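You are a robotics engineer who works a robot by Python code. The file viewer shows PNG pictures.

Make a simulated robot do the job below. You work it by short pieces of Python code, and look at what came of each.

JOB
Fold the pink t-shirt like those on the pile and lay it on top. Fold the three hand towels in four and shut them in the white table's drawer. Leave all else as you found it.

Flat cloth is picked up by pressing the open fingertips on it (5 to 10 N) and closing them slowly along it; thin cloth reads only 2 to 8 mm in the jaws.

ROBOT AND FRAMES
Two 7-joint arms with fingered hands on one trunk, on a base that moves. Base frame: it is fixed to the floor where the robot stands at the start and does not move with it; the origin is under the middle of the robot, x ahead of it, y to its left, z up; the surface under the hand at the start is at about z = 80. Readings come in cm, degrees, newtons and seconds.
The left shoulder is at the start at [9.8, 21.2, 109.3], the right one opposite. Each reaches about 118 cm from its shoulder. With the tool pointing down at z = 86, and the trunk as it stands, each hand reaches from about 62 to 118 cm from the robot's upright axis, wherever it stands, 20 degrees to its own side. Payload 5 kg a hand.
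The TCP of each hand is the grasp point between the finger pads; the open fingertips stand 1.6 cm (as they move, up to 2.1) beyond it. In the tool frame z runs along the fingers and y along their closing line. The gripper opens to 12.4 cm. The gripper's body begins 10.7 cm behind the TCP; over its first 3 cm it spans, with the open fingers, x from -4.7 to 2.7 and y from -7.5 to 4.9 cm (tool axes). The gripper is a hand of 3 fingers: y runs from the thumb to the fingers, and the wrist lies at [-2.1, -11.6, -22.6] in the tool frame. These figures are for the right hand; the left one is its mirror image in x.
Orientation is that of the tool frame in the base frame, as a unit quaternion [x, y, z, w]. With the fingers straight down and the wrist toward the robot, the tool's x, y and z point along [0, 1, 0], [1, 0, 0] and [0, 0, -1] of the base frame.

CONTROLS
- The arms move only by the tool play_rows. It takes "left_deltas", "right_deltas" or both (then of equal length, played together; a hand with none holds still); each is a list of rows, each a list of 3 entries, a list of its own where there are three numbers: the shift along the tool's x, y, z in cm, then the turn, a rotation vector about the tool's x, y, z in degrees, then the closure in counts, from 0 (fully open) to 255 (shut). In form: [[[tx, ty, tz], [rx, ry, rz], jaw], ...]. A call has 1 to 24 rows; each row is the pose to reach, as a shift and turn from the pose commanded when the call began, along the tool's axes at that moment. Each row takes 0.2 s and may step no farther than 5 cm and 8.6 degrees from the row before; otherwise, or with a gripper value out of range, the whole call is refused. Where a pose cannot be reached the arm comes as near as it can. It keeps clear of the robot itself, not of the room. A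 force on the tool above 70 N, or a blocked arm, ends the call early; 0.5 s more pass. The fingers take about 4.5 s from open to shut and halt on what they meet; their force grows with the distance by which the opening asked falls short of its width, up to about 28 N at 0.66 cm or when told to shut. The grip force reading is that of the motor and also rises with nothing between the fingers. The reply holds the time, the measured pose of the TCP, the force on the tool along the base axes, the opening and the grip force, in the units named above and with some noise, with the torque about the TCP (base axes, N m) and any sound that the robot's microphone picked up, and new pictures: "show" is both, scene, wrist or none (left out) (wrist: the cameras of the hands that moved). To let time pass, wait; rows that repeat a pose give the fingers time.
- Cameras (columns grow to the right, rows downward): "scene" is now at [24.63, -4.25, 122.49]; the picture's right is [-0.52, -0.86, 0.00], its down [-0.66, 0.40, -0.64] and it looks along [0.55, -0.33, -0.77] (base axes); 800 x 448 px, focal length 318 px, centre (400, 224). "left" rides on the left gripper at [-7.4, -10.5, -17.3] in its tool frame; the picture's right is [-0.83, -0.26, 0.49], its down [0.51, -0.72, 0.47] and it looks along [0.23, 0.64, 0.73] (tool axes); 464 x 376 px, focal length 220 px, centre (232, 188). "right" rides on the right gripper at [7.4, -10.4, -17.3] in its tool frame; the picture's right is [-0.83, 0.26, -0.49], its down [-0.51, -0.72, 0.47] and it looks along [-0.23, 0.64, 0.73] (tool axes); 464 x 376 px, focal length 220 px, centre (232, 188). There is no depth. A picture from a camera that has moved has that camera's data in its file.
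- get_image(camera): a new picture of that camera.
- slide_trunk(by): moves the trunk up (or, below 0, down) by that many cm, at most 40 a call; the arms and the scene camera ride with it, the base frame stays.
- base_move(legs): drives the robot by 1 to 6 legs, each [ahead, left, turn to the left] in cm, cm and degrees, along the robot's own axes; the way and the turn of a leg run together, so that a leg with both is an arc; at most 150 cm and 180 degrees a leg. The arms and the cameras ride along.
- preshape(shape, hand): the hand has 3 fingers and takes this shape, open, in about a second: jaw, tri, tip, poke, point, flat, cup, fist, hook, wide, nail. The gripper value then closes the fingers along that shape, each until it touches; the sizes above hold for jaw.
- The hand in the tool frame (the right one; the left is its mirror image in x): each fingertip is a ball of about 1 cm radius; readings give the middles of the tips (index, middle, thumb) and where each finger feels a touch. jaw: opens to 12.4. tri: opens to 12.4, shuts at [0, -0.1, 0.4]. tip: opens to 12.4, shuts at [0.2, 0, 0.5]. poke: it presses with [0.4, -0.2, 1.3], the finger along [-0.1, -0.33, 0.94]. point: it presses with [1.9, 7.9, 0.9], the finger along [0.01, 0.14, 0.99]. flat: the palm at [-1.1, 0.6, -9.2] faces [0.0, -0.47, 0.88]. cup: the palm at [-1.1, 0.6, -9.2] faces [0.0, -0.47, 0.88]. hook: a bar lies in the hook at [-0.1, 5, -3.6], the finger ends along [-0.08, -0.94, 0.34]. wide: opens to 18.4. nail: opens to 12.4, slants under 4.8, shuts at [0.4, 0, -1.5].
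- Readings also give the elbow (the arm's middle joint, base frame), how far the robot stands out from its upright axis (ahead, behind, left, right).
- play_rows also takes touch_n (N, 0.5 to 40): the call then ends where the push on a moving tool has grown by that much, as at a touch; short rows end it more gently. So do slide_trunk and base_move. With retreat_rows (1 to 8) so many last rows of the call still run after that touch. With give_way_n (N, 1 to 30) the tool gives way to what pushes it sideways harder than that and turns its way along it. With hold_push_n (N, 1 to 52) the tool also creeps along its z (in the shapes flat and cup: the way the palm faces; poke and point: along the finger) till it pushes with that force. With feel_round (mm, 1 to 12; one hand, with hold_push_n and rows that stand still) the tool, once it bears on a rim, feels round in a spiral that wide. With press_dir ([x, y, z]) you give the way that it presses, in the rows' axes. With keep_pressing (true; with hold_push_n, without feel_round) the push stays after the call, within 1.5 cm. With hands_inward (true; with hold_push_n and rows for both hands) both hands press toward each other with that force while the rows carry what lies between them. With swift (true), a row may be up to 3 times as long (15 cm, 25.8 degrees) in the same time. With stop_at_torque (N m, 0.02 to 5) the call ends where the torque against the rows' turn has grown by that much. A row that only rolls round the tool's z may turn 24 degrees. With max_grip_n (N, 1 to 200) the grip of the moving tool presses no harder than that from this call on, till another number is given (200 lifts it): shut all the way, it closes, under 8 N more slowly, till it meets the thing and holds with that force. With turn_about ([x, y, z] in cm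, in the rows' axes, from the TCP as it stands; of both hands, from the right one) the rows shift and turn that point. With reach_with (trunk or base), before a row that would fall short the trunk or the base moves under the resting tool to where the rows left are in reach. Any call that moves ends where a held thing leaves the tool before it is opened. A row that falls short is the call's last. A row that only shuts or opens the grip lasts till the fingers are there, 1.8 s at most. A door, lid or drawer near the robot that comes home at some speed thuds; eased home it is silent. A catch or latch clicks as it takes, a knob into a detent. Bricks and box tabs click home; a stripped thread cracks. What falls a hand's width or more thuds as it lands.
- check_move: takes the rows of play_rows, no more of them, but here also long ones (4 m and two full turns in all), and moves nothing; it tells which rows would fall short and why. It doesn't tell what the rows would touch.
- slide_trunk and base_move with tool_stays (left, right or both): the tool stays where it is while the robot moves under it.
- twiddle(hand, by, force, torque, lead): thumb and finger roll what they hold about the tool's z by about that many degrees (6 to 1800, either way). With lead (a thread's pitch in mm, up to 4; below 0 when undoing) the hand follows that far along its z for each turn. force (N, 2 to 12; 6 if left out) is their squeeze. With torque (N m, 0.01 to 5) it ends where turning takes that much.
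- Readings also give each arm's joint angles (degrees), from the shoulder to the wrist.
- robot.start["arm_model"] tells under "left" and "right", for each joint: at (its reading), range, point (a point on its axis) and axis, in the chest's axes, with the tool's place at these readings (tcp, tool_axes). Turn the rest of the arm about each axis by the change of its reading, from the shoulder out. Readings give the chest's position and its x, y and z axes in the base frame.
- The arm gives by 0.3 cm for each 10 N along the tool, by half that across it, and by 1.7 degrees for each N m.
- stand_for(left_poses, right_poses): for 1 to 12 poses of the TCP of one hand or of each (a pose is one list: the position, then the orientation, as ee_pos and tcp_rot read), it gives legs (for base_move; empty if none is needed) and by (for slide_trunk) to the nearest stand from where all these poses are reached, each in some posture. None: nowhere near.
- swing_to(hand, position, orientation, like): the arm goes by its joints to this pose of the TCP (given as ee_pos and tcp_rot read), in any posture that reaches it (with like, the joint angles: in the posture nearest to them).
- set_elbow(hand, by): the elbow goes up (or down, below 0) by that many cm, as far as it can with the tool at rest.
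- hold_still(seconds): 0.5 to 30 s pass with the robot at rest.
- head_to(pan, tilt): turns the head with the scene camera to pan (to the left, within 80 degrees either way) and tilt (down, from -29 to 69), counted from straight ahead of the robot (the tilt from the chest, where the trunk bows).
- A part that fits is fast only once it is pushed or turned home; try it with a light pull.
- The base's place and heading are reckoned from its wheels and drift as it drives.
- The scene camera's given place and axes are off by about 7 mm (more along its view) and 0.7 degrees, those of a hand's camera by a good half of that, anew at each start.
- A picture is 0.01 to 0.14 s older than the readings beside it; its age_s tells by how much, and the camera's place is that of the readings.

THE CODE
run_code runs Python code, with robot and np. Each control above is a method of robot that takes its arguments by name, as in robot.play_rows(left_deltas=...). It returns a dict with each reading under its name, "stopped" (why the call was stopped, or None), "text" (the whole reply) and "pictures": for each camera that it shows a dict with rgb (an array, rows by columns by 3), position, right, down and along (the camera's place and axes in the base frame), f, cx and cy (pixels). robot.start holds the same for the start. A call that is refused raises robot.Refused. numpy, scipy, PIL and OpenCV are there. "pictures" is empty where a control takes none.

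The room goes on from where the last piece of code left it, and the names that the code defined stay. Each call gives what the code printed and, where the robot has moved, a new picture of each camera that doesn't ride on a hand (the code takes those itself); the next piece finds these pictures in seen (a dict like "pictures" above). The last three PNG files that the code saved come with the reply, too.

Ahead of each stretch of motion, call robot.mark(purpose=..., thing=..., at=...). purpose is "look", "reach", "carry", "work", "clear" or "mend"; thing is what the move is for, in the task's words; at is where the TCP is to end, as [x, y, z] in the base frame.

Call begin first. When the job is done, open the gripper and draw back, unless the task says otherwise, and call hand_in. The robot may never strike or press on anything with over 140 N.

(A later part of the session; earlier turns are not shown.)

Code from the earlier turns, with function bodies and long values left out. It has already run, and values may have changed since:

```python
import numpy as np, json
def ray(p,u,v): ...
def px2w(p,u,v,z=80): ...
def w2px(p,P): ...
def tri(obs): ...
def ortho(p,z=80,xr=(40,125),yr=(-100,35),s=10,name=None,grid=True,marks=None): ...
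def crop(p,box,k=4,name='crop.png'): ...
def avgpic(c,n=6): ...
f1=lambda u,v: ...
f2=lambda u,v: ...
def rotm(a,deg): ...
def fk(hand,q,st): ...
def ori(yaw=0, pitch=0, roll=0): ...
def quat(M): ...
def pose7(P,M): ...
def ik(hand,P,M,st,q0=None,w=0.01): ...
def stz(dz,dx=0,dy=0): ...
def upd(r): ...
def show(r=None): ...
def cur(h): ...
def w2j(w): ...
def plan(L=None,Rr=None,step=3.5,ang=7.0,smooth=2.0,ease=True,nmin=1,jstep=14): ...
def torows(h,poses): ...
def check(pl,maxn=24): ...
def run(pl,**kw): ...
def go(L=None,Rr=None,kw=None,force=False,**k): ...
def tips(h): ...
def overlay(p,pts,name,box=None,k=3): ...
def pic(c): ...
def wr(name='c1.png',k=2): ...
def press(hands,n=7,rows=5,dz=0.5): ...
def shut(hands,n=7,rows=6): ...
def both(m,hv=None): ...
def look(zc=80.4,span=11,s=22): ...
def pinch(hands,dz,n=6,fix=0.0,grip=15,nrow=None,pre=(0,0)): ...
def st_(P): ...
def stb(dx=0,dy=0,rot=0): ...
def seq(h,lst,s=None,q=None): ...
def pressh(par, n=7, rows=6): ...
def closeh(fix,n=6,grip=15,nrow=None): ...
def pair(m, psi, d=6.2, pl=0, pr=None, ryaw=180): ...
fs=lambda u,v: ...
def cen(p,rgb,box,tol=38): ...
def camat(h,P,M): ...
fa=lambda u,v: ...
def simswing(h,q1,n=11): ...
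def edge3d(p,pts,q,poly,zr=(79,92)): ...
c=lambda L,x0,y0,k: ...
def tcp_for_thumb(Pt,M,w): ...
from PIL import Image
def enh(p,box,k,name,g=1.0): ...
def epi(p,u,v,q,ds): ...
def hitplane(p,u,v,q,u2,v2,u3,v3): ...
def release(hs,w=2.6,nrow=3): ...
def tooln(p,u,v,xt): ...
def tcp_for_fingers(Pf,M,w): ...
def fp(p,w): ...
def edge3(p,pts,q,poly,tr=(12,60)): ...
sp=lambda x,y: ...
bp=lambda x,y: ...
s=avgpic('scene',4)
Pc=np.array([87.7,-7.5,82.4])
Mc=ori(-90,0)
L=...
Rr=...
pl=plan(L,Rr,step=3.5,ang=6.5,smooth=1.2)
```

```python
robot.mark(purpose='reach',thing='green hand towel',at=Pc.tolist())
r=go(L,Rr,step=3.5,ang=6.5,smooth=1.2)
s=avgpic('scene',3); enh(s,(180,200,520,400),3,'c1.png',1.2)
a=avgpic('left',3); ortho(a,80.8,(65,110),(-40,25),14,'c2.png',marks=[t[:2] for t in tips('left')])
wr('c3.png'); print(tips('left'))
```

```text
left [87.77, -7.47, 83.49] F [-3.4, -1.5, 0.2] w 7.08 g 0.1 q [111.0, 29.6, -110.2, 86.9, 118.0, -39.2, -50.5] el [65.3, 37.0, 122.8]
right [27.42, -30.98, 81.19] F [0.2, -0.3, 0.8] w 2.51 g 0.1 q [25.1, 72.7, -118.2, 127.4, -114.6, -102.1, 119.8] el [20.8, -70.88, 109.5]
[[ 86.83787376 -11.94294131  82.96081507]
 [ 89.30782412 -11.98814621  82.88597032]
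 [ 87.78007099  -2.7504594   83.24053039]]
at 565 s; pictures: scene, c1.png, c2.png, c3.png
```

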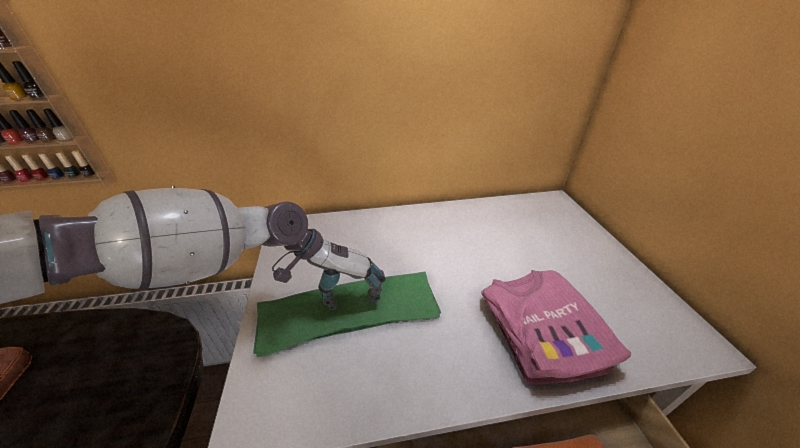

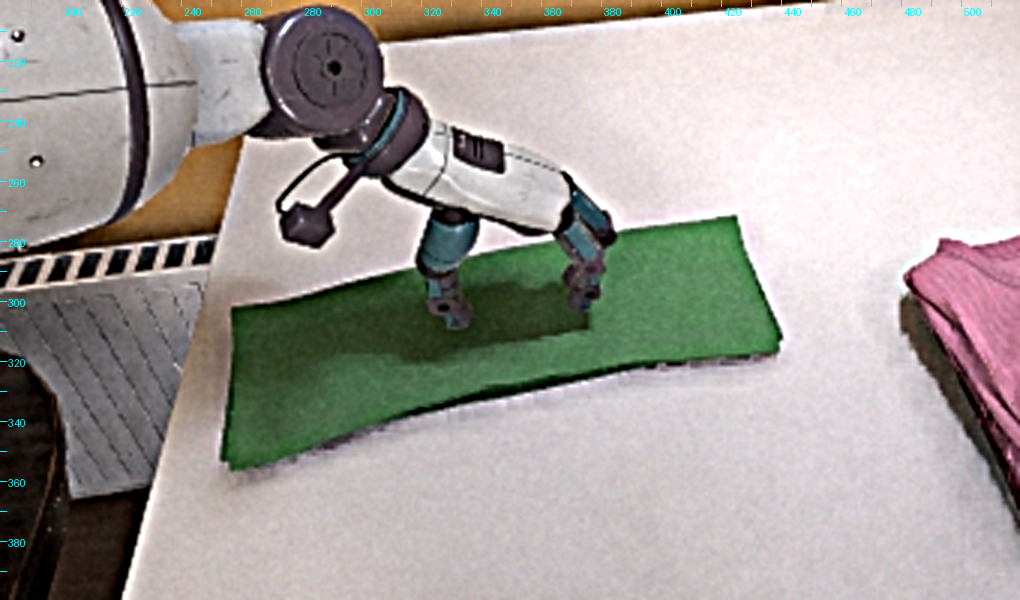

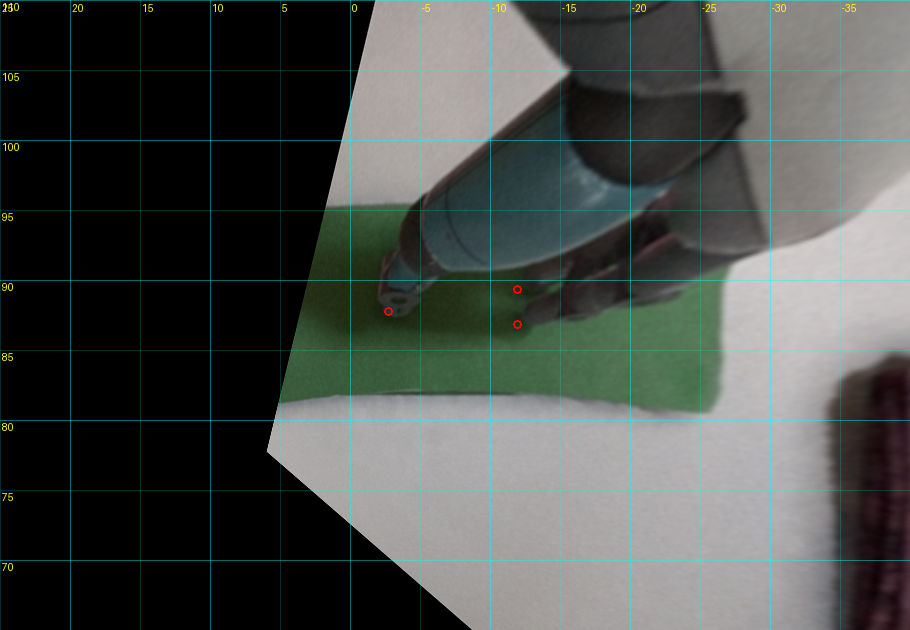

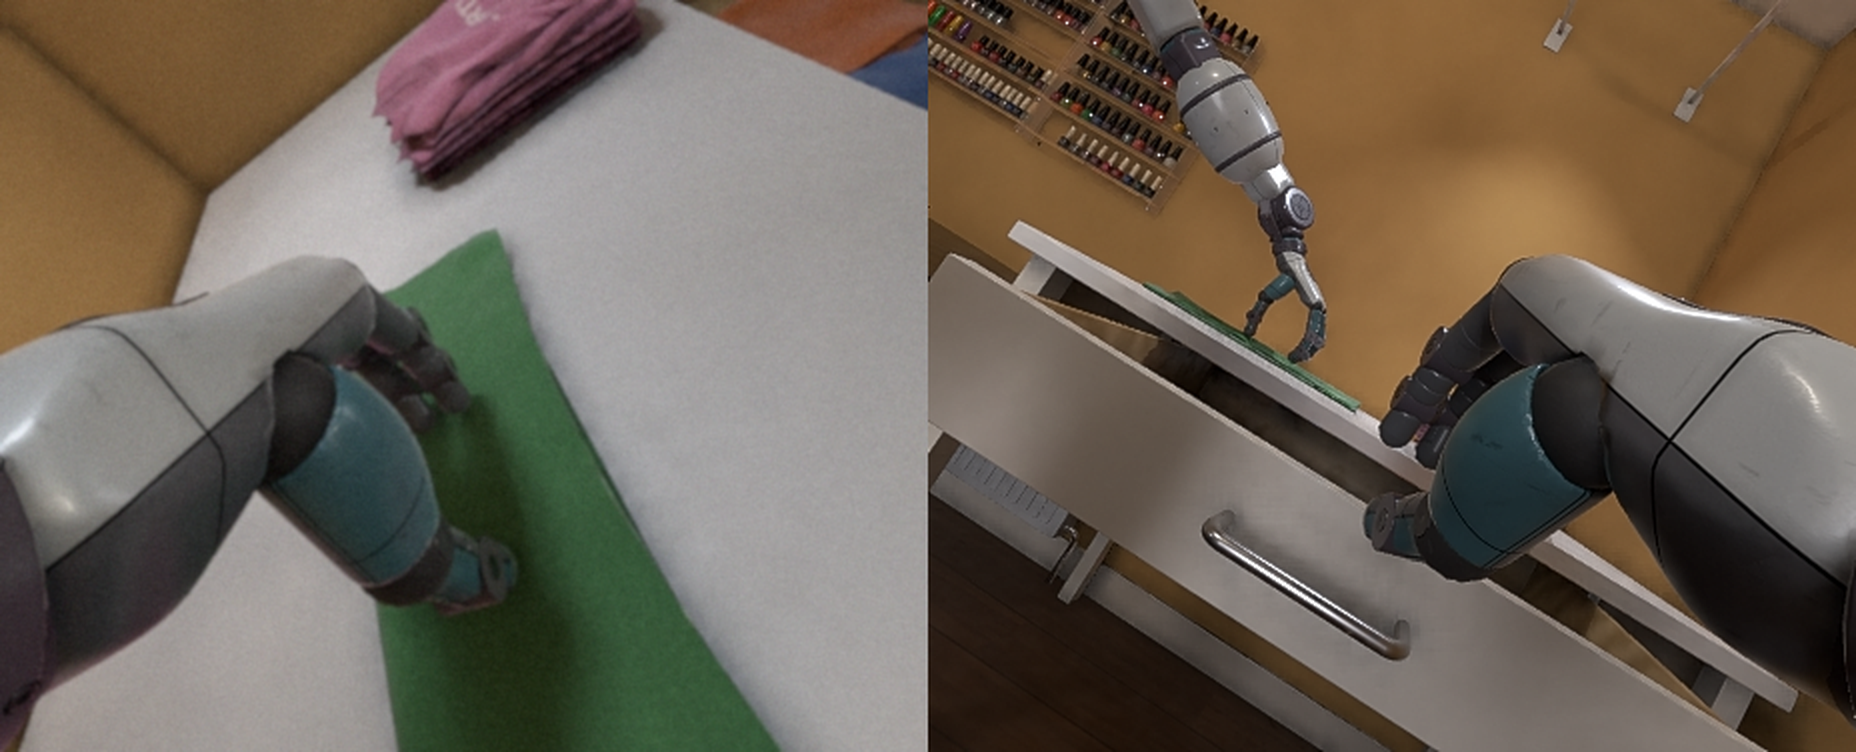

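```python
r=pressh({'left':(0.2,-0.2,1.1)},n=6,rows=6)
r=closeh({'left':0},n=6,grip=20)
s=avgpic('scene',3); enh(s,(220,220,480,380),4,'c1.png',1.2); wr('c2.png')
```

```text
left [88.02, -7.36, 82.23] F [-3.5, 0.6, 7.9] w 7.26 g 0.1 q [109.4, 29.6, -109.5, 85.8, 117.6, -38.9, -51.6] el [65.19, 36.9, 121.61]
right [27.38, -30.97, 81.19] F [0.2, -0.2, 0.9] w 2.51 g 0.1 q [25.2, 72.7, -118.2, 127.5, -114.6, -102.0, 119.8] el [20.8, -70.88, 109.5]
[('left', [0.18, -0.46, 0.21])]
left [88.03, -7.39, 82.18] F [-2.7, -2.6, 6.8] w 1.65 g 20.3 q [109.2, 29.6, -109.2, 85.7, 117.5, -39.1, -51.6] el [65.21, 36.9, 121.51]
right [27.39, -30.99, 81.19] F [0.0, -0.3, 1.0] w 2.51 g 0.1 q [25.2, 72.7, -118.2, 127.5, -114.6, -102.0, 119.8] el [20.8, -70.88, 109.5]
[('left', [[-0.71, 1.48, 0.37], [1.56, 1.61, 0.41], [-0.14, -1.36, 0.19]])]
at 572 s; pictures: scene, c1.png, c2.png
```

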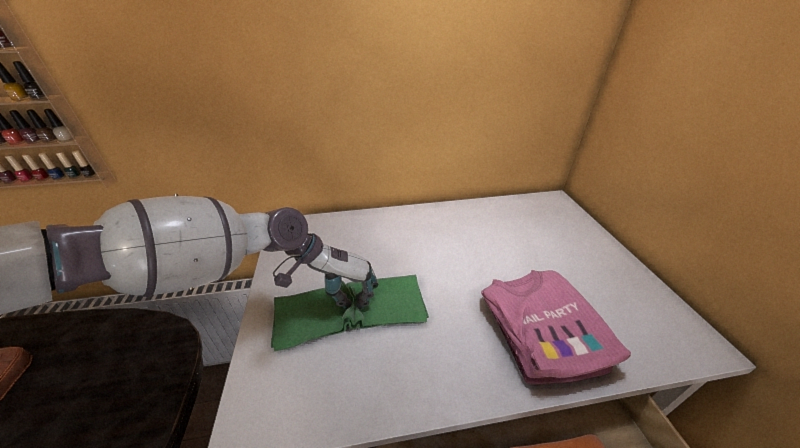

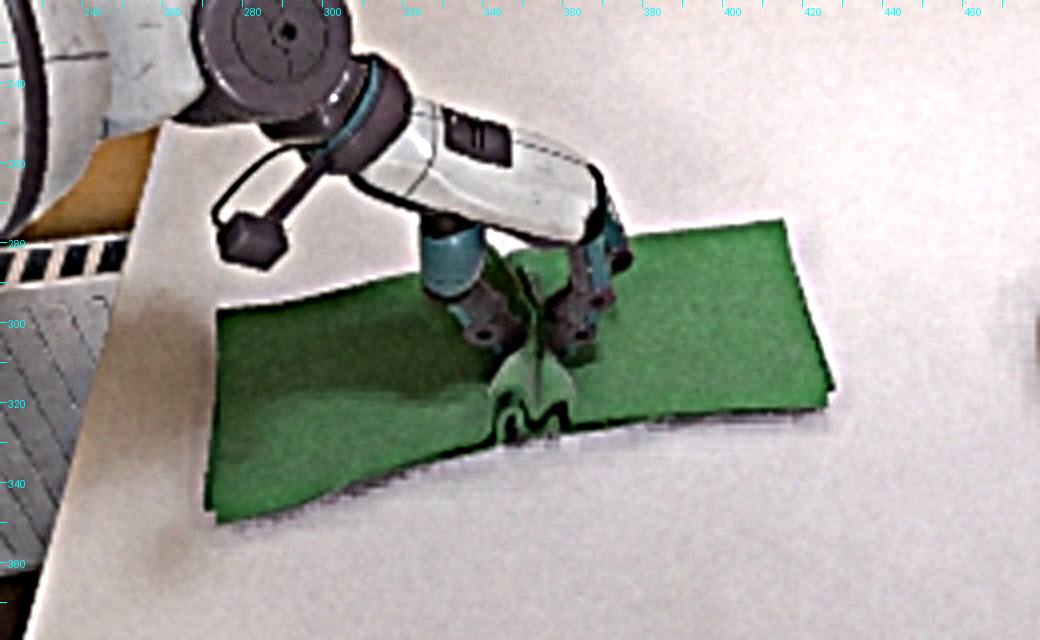

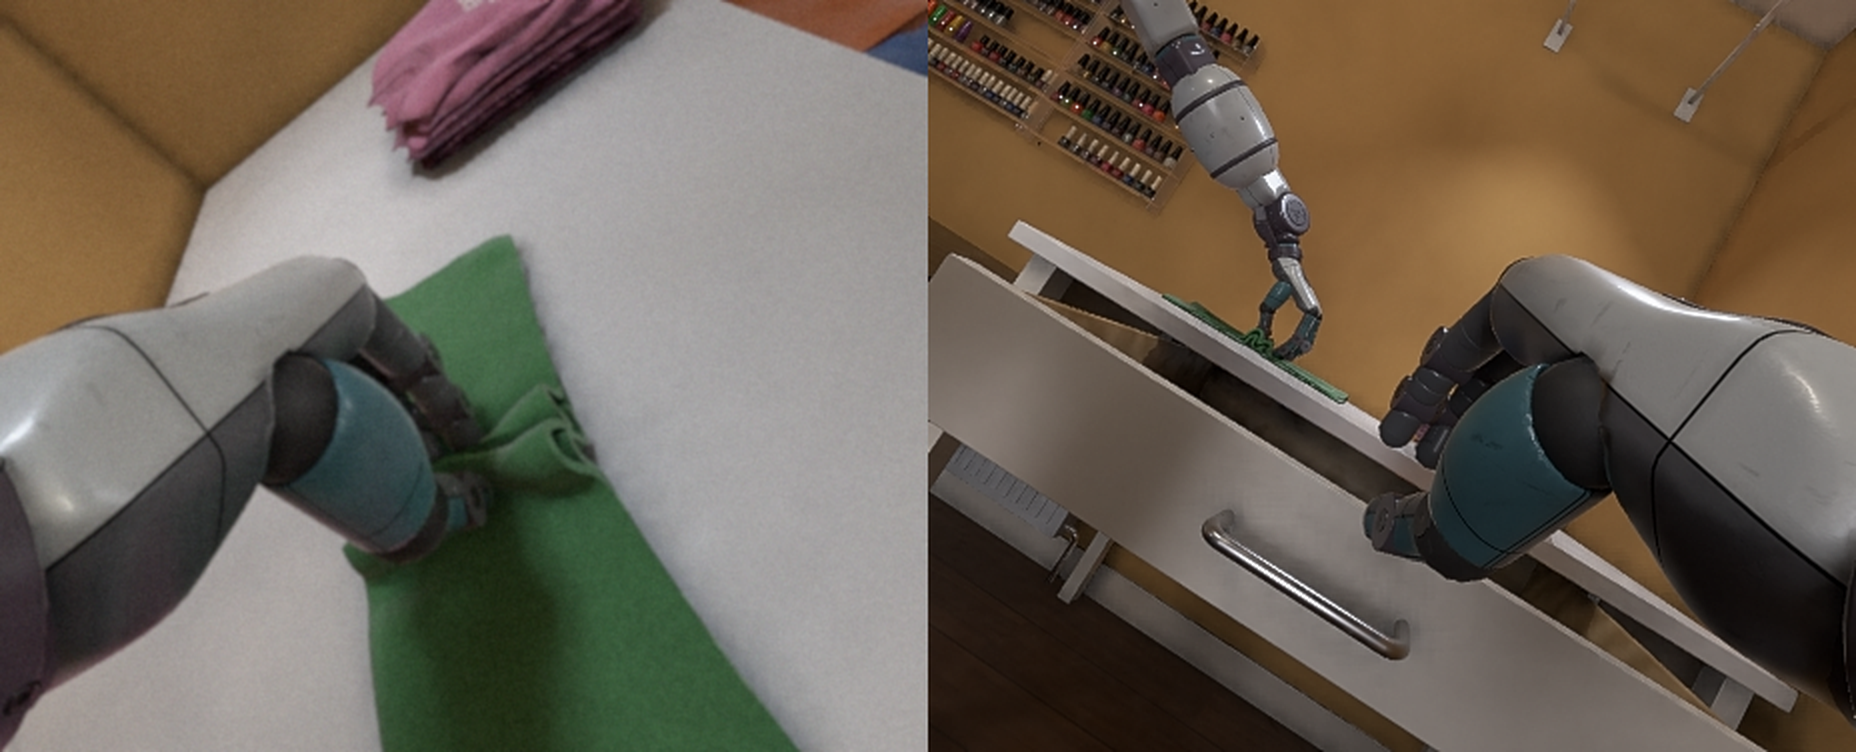

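```python
a=avgpic('left',6); b=avgpic('right',6); s=avgpic('scene',6)
enh(b,(140,145,205,200),14,'c1.png',1.8); enh(a,(200,170,320,290),8,'c2.png',1.5); enh(s,(320,265,390,340),12,'c3.png',1.4)
for u,v in [(273.5,297),(271,346.5),(274,350),(415,274),(427.5,316),(426,321),(352,326)]: print(px2w(s,u,v,80.8).round(1))
```

```text
[94.5 11.6 80.8]
[80.6 11.2 80.8]
[79.6 10.5 80.8]
[ 93.4 -24.4  80.8]
[ 79.9 -23.7  80.8]
[ 78.7 -22.9  80.8]
[81.5 -6.2 80.8]
at 572 s; pictures: c1.png, c2.png, c3.png
```

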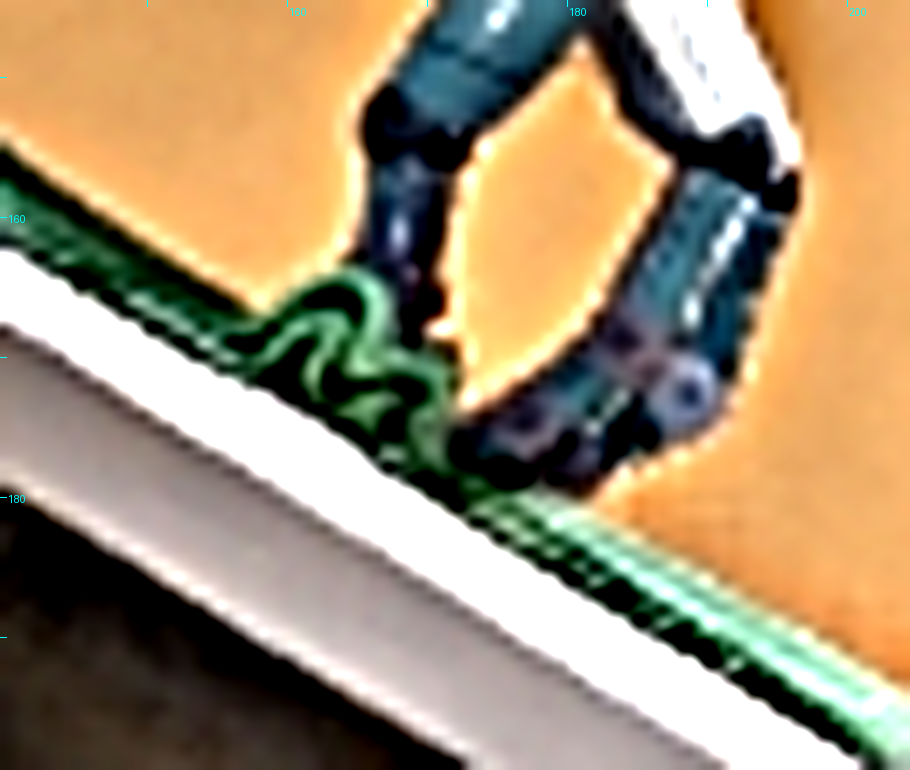

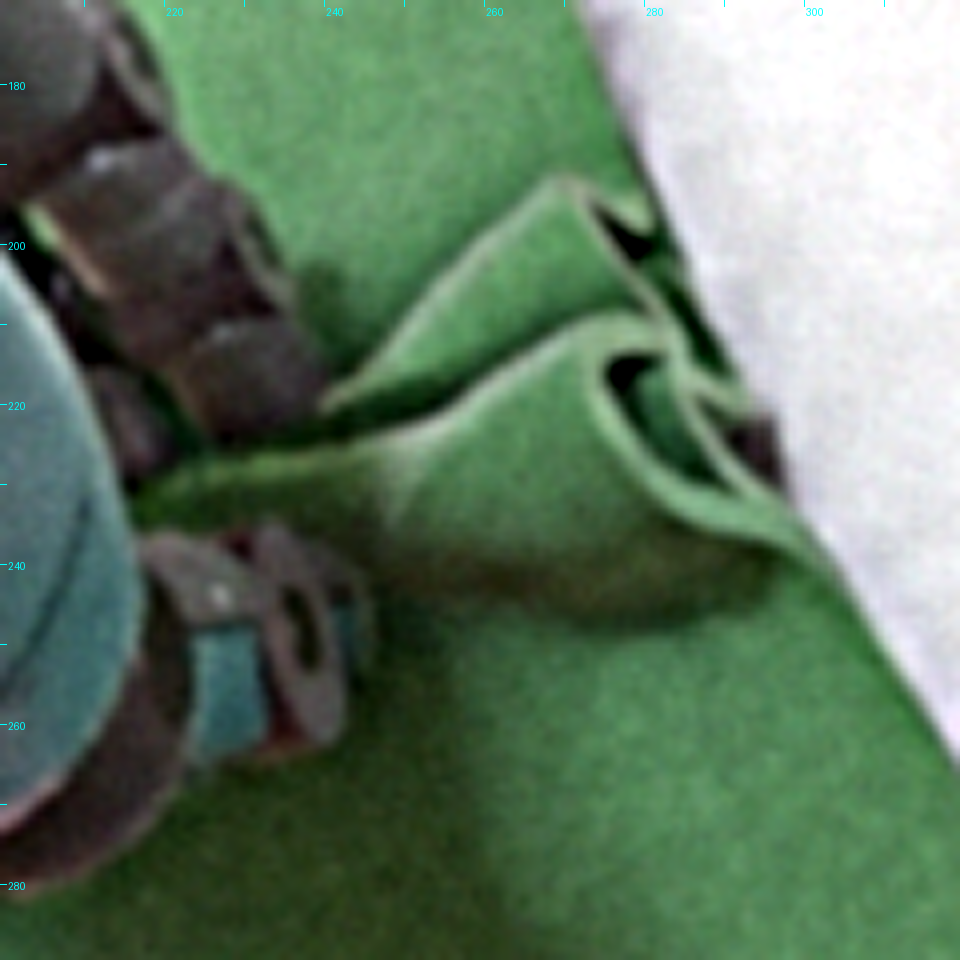

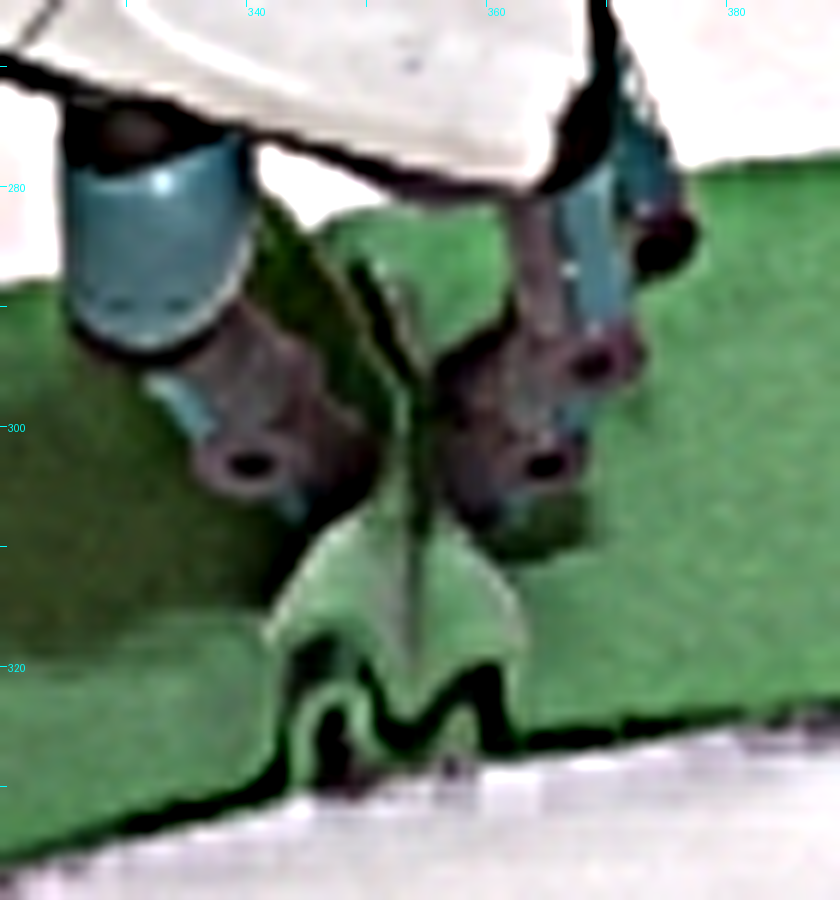

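```python
Mc=cur('left')[1]
L1=[((88,-7.4,92),ori(-90,0)),((87.5,-7.6,103.5),None)]
robot.mark(purpose='work',thing='green hand towel',at=[87.5,-7.6,103.5])
r=go(L1,step=2.2)
s=avgpic('scene',2); enh(s,(220,150,480,380),4,'c1.png',1.2); a,b=wr('c2.png')
L2=[((68,-18,104),None),((52,-27,103.5),ori(-91,2)),((46,-38,102),ori(-93,4)),((45,-49,97),ori(-94,5))]
pl=plan(L2,step=3.5); print(check(pl))
seq('left',[(p[0],p[1]) for p in pl['left'][::3]]+[((45,-53,92),ori(-94,7)),((45.5,-45,82),ori(-94,15)),((46.3,-34,73.3),ori(-94,25))])
```

```text
left [87.44, -7.54, 103.24] F [-3.1, -1.8, -0.1] w 1.39 g 20.0 q [124.5, 32.7, -105.2, 93.0, 122.3, -50.2, -42.5] el [63.9, 39.19, 133.1]
right [27.44, -30.99, 81.2] F [-0.2, 0.0, 0.7] w 2.51 g 0.1 q [25.2, 72.7, -118.2, 127.4, -114.6, -102.0, 119.8] el [20.78, -70.88, 109.62]
(20, 'every row is in reach\nleft fingertips at the last pose, as now bent (base frame): [[44.2, -50.7, 96.7], [46.6, -50.9, 96.7], [45.1, -47.9, 96.7]]')
  left [ 86.  -8. 103.] [ 125.   33. -106.   95.  121.  -49.  -40.] err 0.0 el [ 64.  39. 134.]
  left [ 77. -13. 104.] [ 130.   31. -109.  108.  115.  -41.  -25.] err 0.0 el [ 64.  38. 137.]
  left [ 68. -18. 104.] [ 135.   27. -113.  119.  105.  -33.   -6.] err 0.0 el [ 64.  35. 141.]
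  left [ 59. -23. 104.] [ 135.   21. -111.  127.   86.  -31.   19.] err 0.0 el [ 66.  30. 142.]
  left [ 51. -29. 103.] [ 130.   12. -105.  130.   70.  -38.   40.] err 0.0 el [ 68.  23. 139.]
  left [ 46. -38. 102.] [ 126.   -0. -102.  124.   63.  -41.   47.] err 0.0 el [ 69.  12. 136.]
  left [ 45. -47.  98.] [ 122.  -11. -104.  112.   60.  -40.   47.] err 0.0 el [ 68.   3. 132.]
  left [ 45 -53  92] [ 115.  -17. -107.  104.   54.  -37.   47.] err 0.0 el [ 67.  -1. 126.]
  left [ 46. -45.  82.] [  97.   -3. -111.  111.   29.  -35.   48.] err 0.0 el [ 67.  11. 111.]
  left [ 46. -34.  73.] [  81.   17. -111.  114.   11.  -21.   41.] err 0.0 el [ 60.  27. 100.]
at 578 s; pictures: scene, c1.png, c2.png
```

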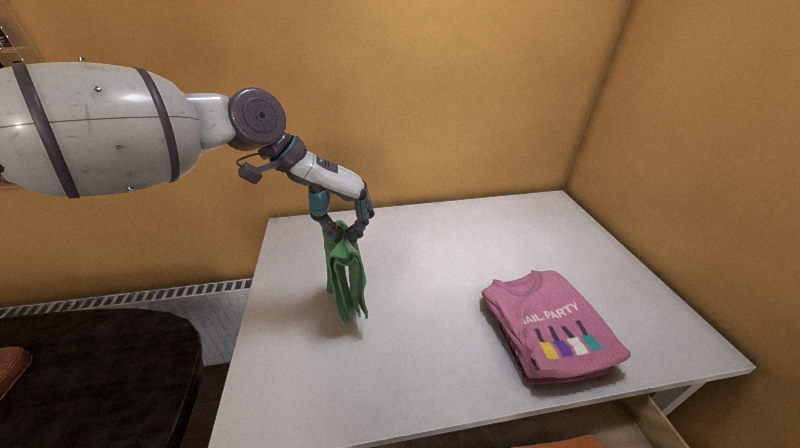

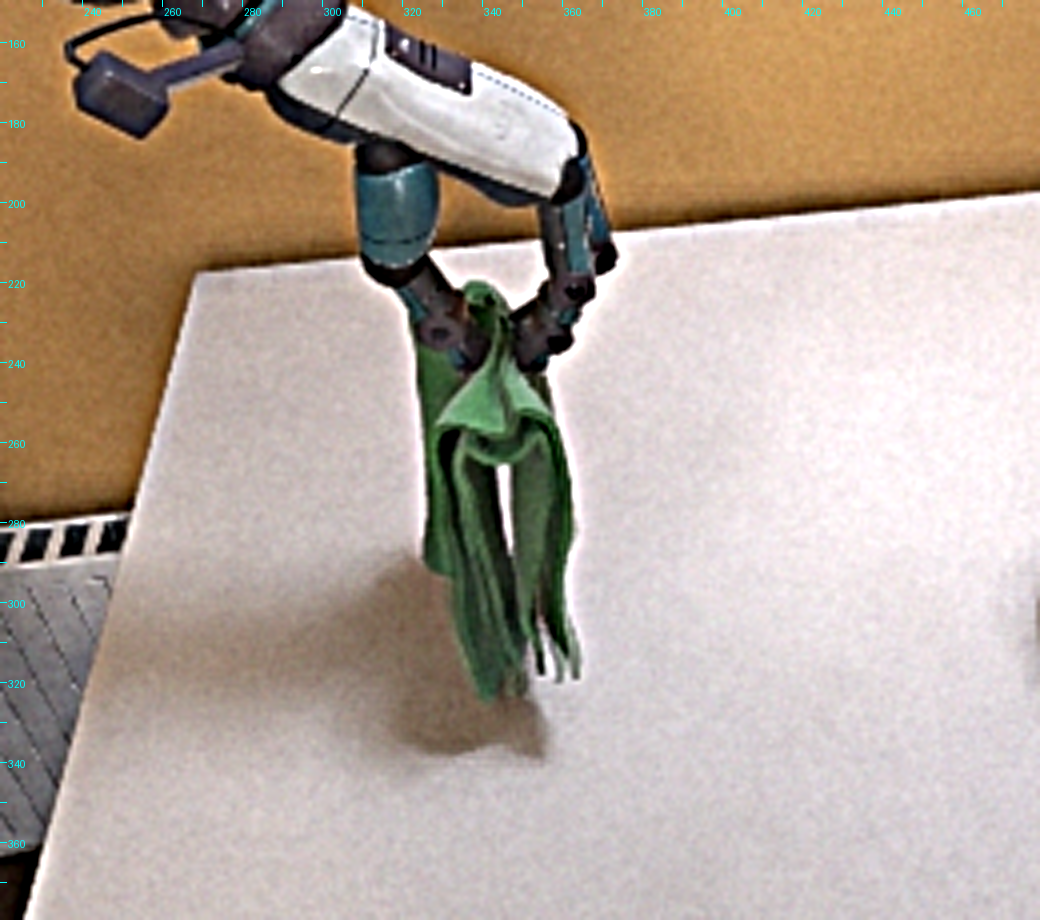

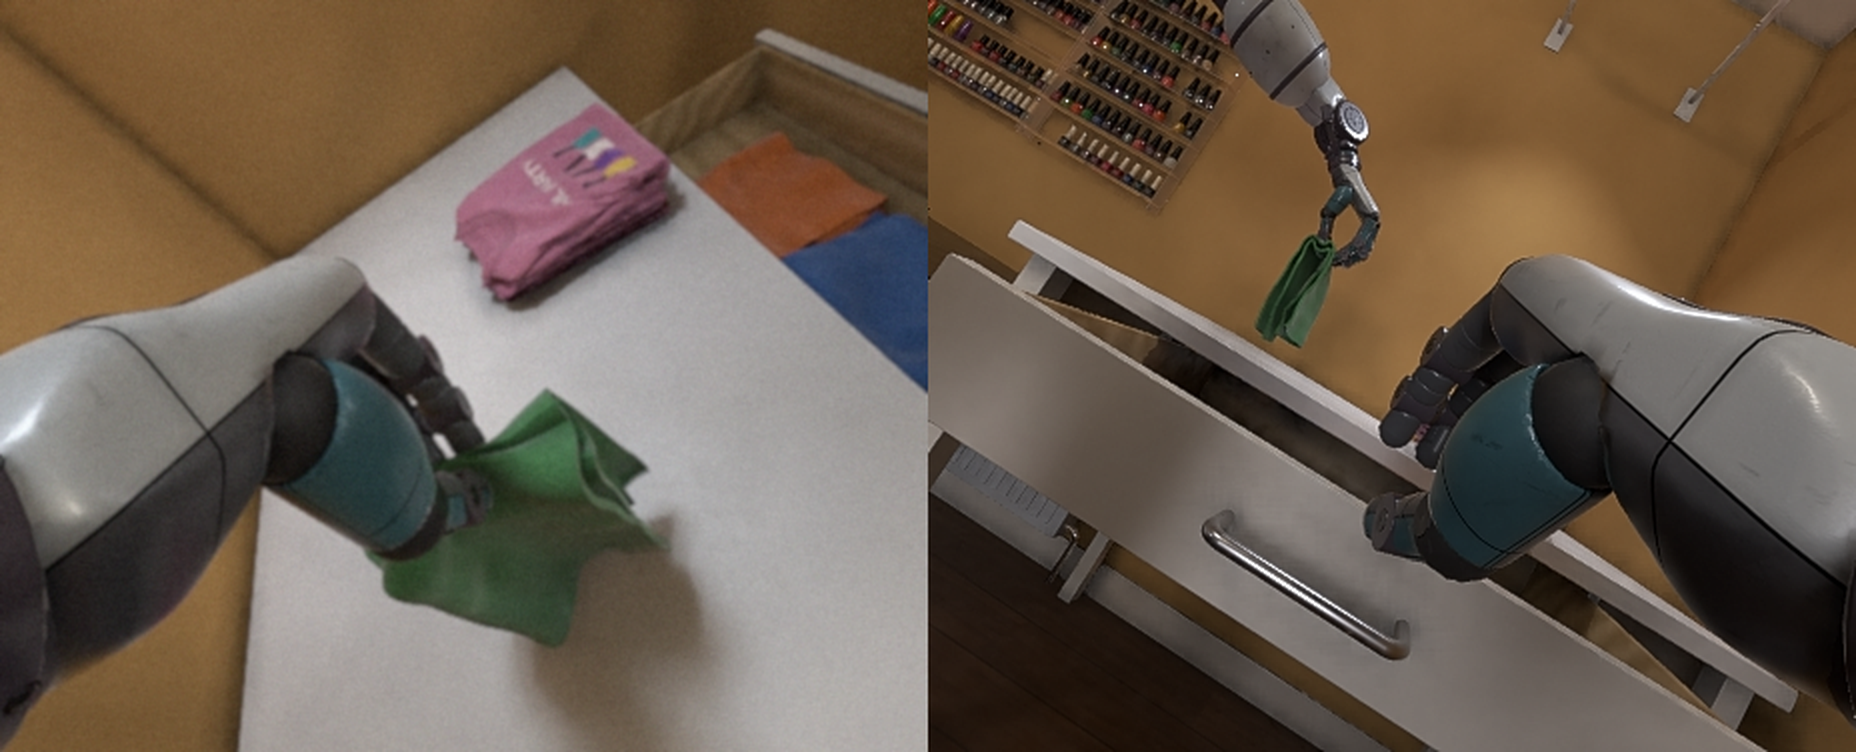

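```python
robot.mark(purpose='carry',thing='green hand towel',at=[45,-49,97])
r=go(L2,step=3.5)
r=upd(robot.head_to(pan=-35,tilt=60))
s=avgpic('scene',3); Image.fromarray(s['rgb']).resize((1600,896),Image.LANCZOS).save('c1.png'); a,b=wr('c2.png')
ortho(s,70.8,(28,62),(-66,2),14,'c3.png')
```

```text
left [45.15, -49.21, 96.94] F [-3.1, -1.4, -0.3] w 1.36 g 19.8 q [107.7, -11.1, -96.7, 109.8, 58.4, -51.1, 36.6] el [68.1, 3.62, 121.0]
right [27.44, -30.98, 81.19] F [-0.1, -0.3, 0.8] w 2.51 g 0.0 q [25.1, 72.6, -118.2, 127.3, -114.5, -102.1, 119.9] el [20.79, -70.8, 109.61]
at 585 s; pictures: scene, c1.png, c2.png, c3.png
```

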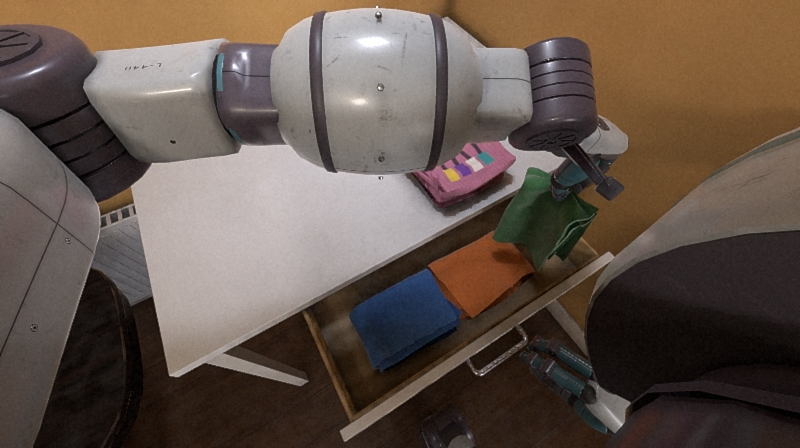

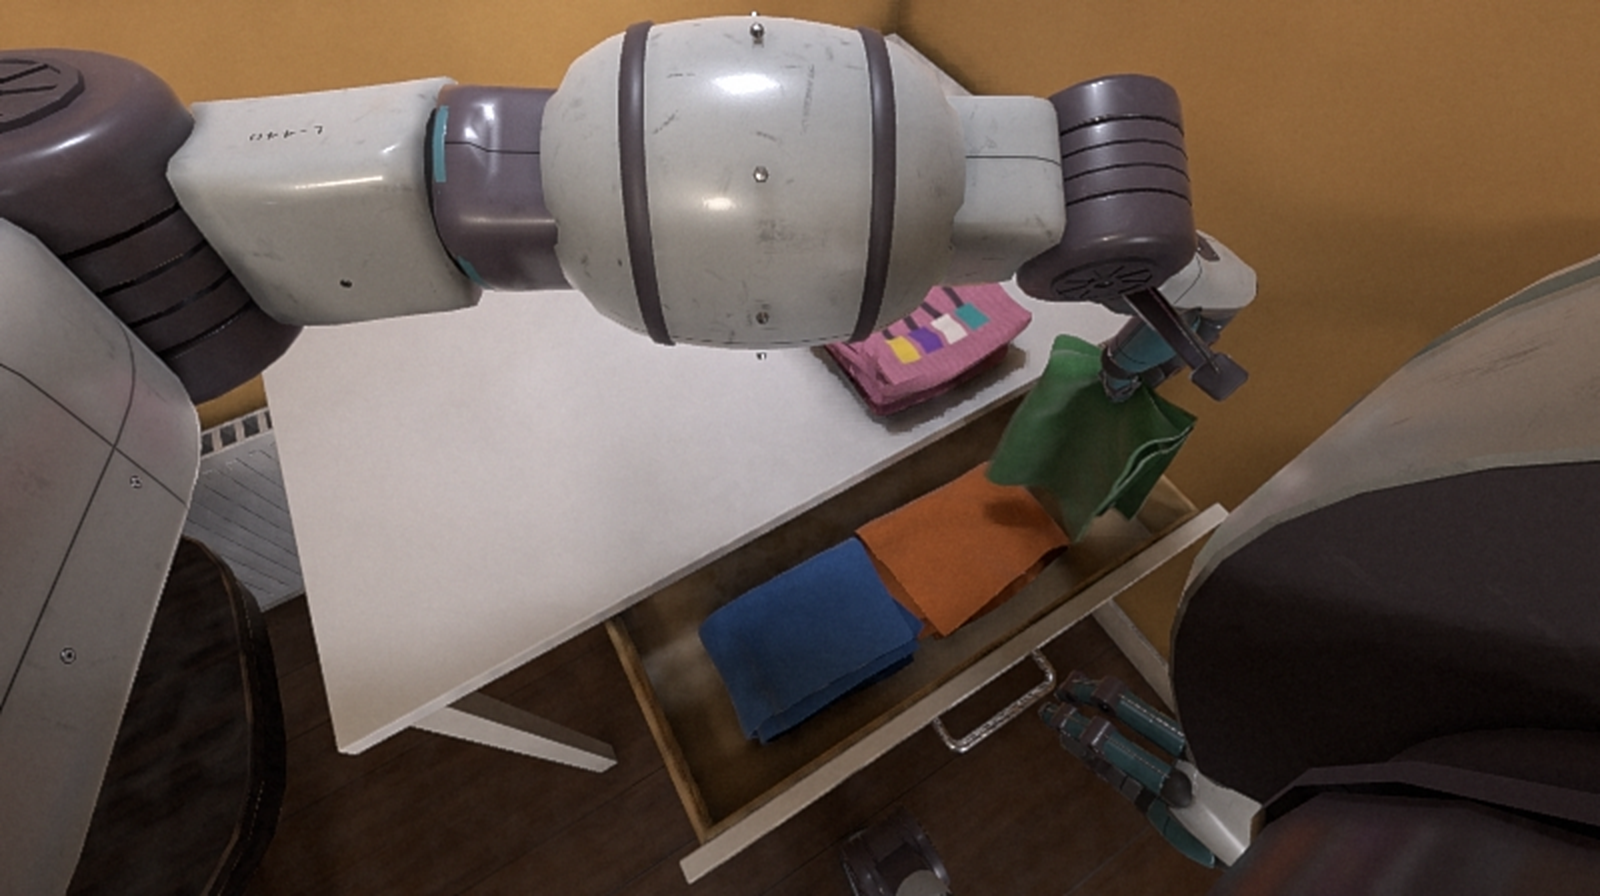

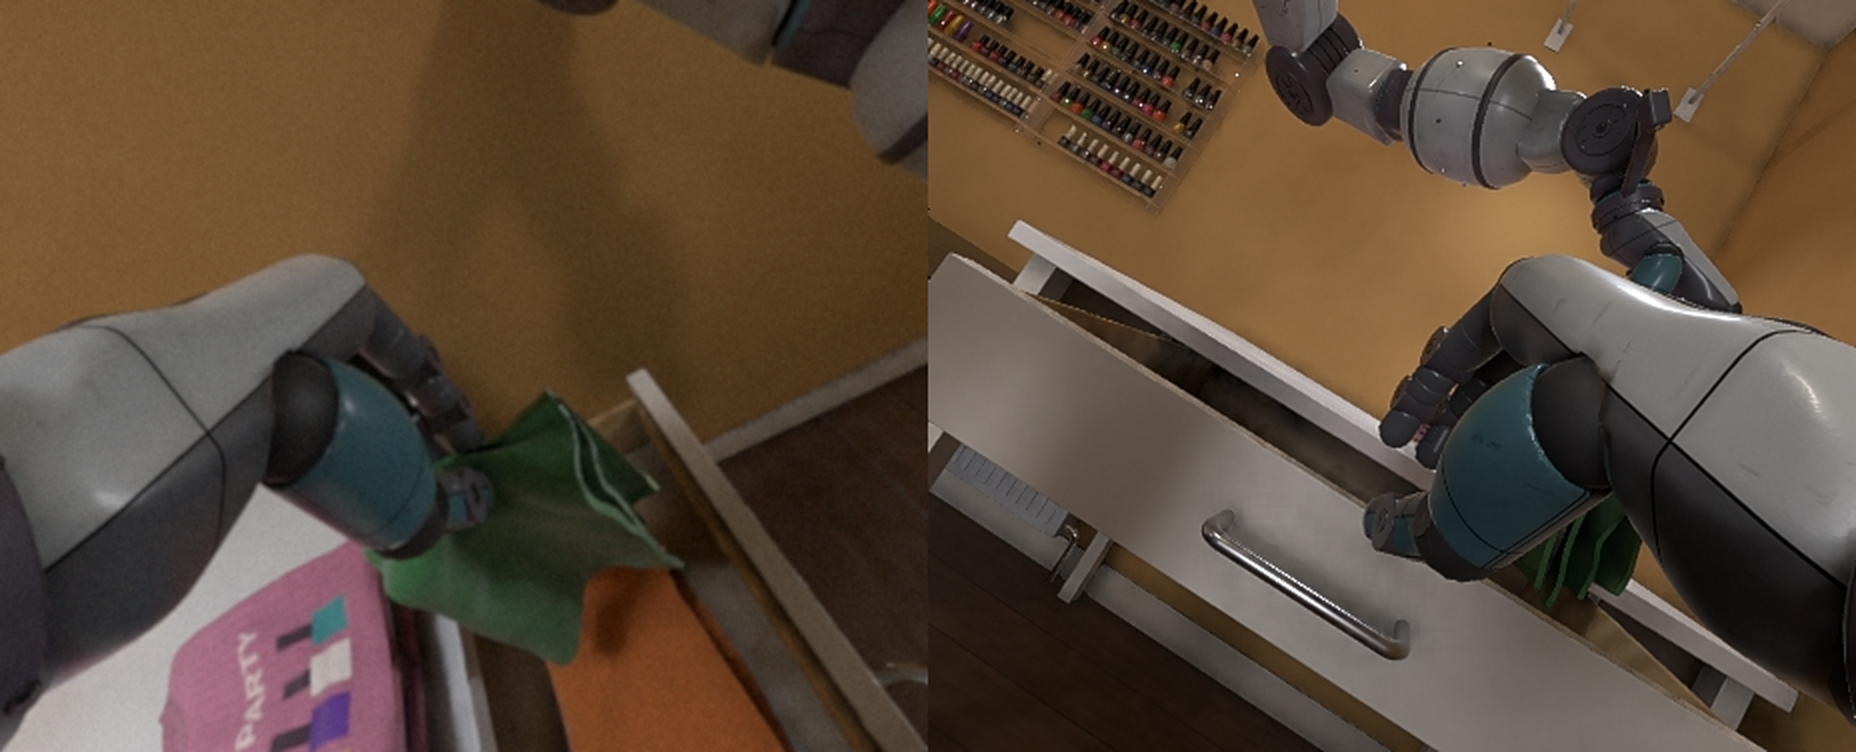

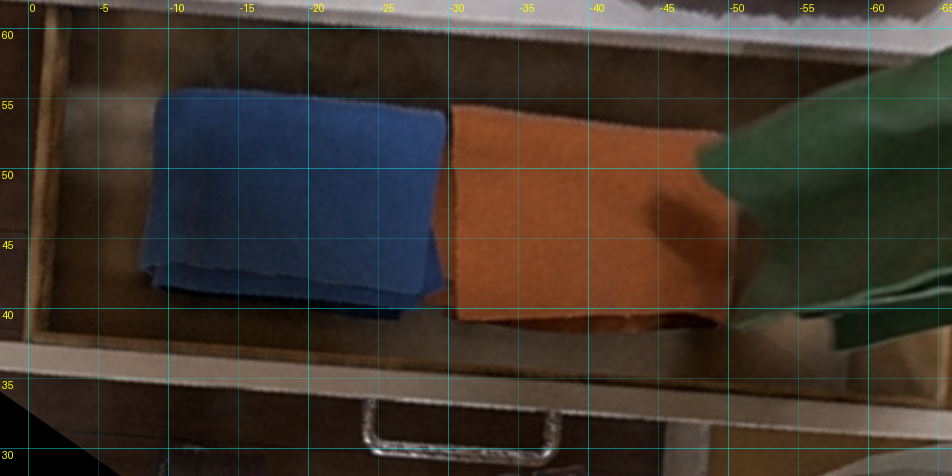

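```python
for o in [((494.5,238.5),(284,331.5)),((537,269.5),(340.5,282.5)),((564.5,259.5),(328,244.5))]:
    X,res=tri([(s,*o[0]),(a,*o[1])]); print(X.round(1),np.round(res,2))
path=[((45.3,-53,93),ori(-94,6)),((45.4,-51.5,90.3),ori(-94,8)),((45.6,-47.5,87),ori(-94,12)),((45.9,-42.5,82.5),ori(-94,17)),((46.2,-37.5,77.8),ori(-94,22)),((46.5,-33,74),ori(-94,26))]
pl=plan(path,step=2.2,smooth=1.0); print(check(pl))
seq('left',path)
```

```text
[ 49.  -43.8  78.4] [0.26 0.26]
[ 38.8 -46.3  77.8] [0.38 0.38]
[ 37.1 -50.7  80.6] [0.58 0.58]
(17, 'every row is in reach\nleft fingertips at the last pose, as now bent (base frame): [[45.7, -34.5, 74.4], [48.0, -34.7, 74.4], [46.4, -32.1, 73.4]]')
  left [ 45. -53.  93.] [ 104.  -15. -100.  103.   56.  -48.   35.] err 0.0 el [ 67.   1. 118.]
  left [ 45. -52.  90.] [ 101.  -12. -102.  105.   50.  -46.   36.] err 0.0 el [ 67.   3. 116.]
  left [ 46. -48.  87.] [  96.   -5. -104.  110.   41.  -43.   37.] err 0.0 el [ 67.   9. 111.]
  left [ 46. -42.  82.] [  89.    4. -106.  115.   31.  -38.   36.] err 0.0 el [ 65.  16. 106.]
  left [ 46. -38.  78.] [  83.   13. -107.  116.   23.  -29.   34.] err 0.0 el [ 62.  24. 101.]
  left [ 46. -33.  74.] [  78.   20. -108.  116.   18.  -21.   31.] err 0.0 el [59. 30. 99.]
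at 585 s; pictures: scene
```

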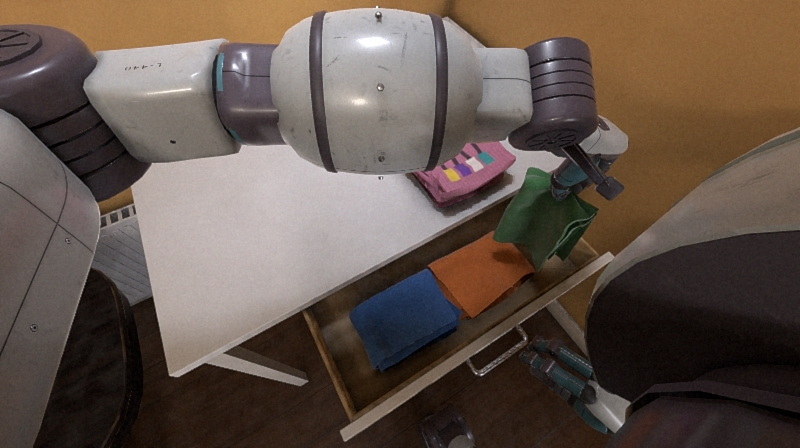

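```python
robot.mark(purpose='carry',thing='green hand towel',at=[47.2,-32.5,74.3])
path=[((46,-54,93.5),ori(-94,5)),((46.1,-54,90.6),ori(-94,6)),((46.3,-50.5,89.4),ori(-94,9)),((46.5,-46.5,87.4),ori(-94,12)),((46.7,-43,85),ori(-94,15))]
r=go(path,step=2.0,smooth=0.7)
s=avgpic('scene',3); enh(s,(400,150,640,330),5,'c1.png',1.5); a,b=wr('c2.png')
```

```text
left [46.76, -42.98, 85.07] F [-2.9, -1.2, -0.3] w 1.34 g 19.7 q [79.2, 4.6, -93.3, 114.8, 40.3, -48.8, 18.5] el [61.19, 16.51, 98.8]
right [27.44, -30.99, 81.19] F [0.0, -0.3, 0.8] w 2.51 g 0.0 q [25.2, 72.7, -118.2, 127.4, -114.6, -102.1, 119.8] el [20.79, -70.91, 109.61]
at 588 s; pictures: scene, c1.png, c2.png
```

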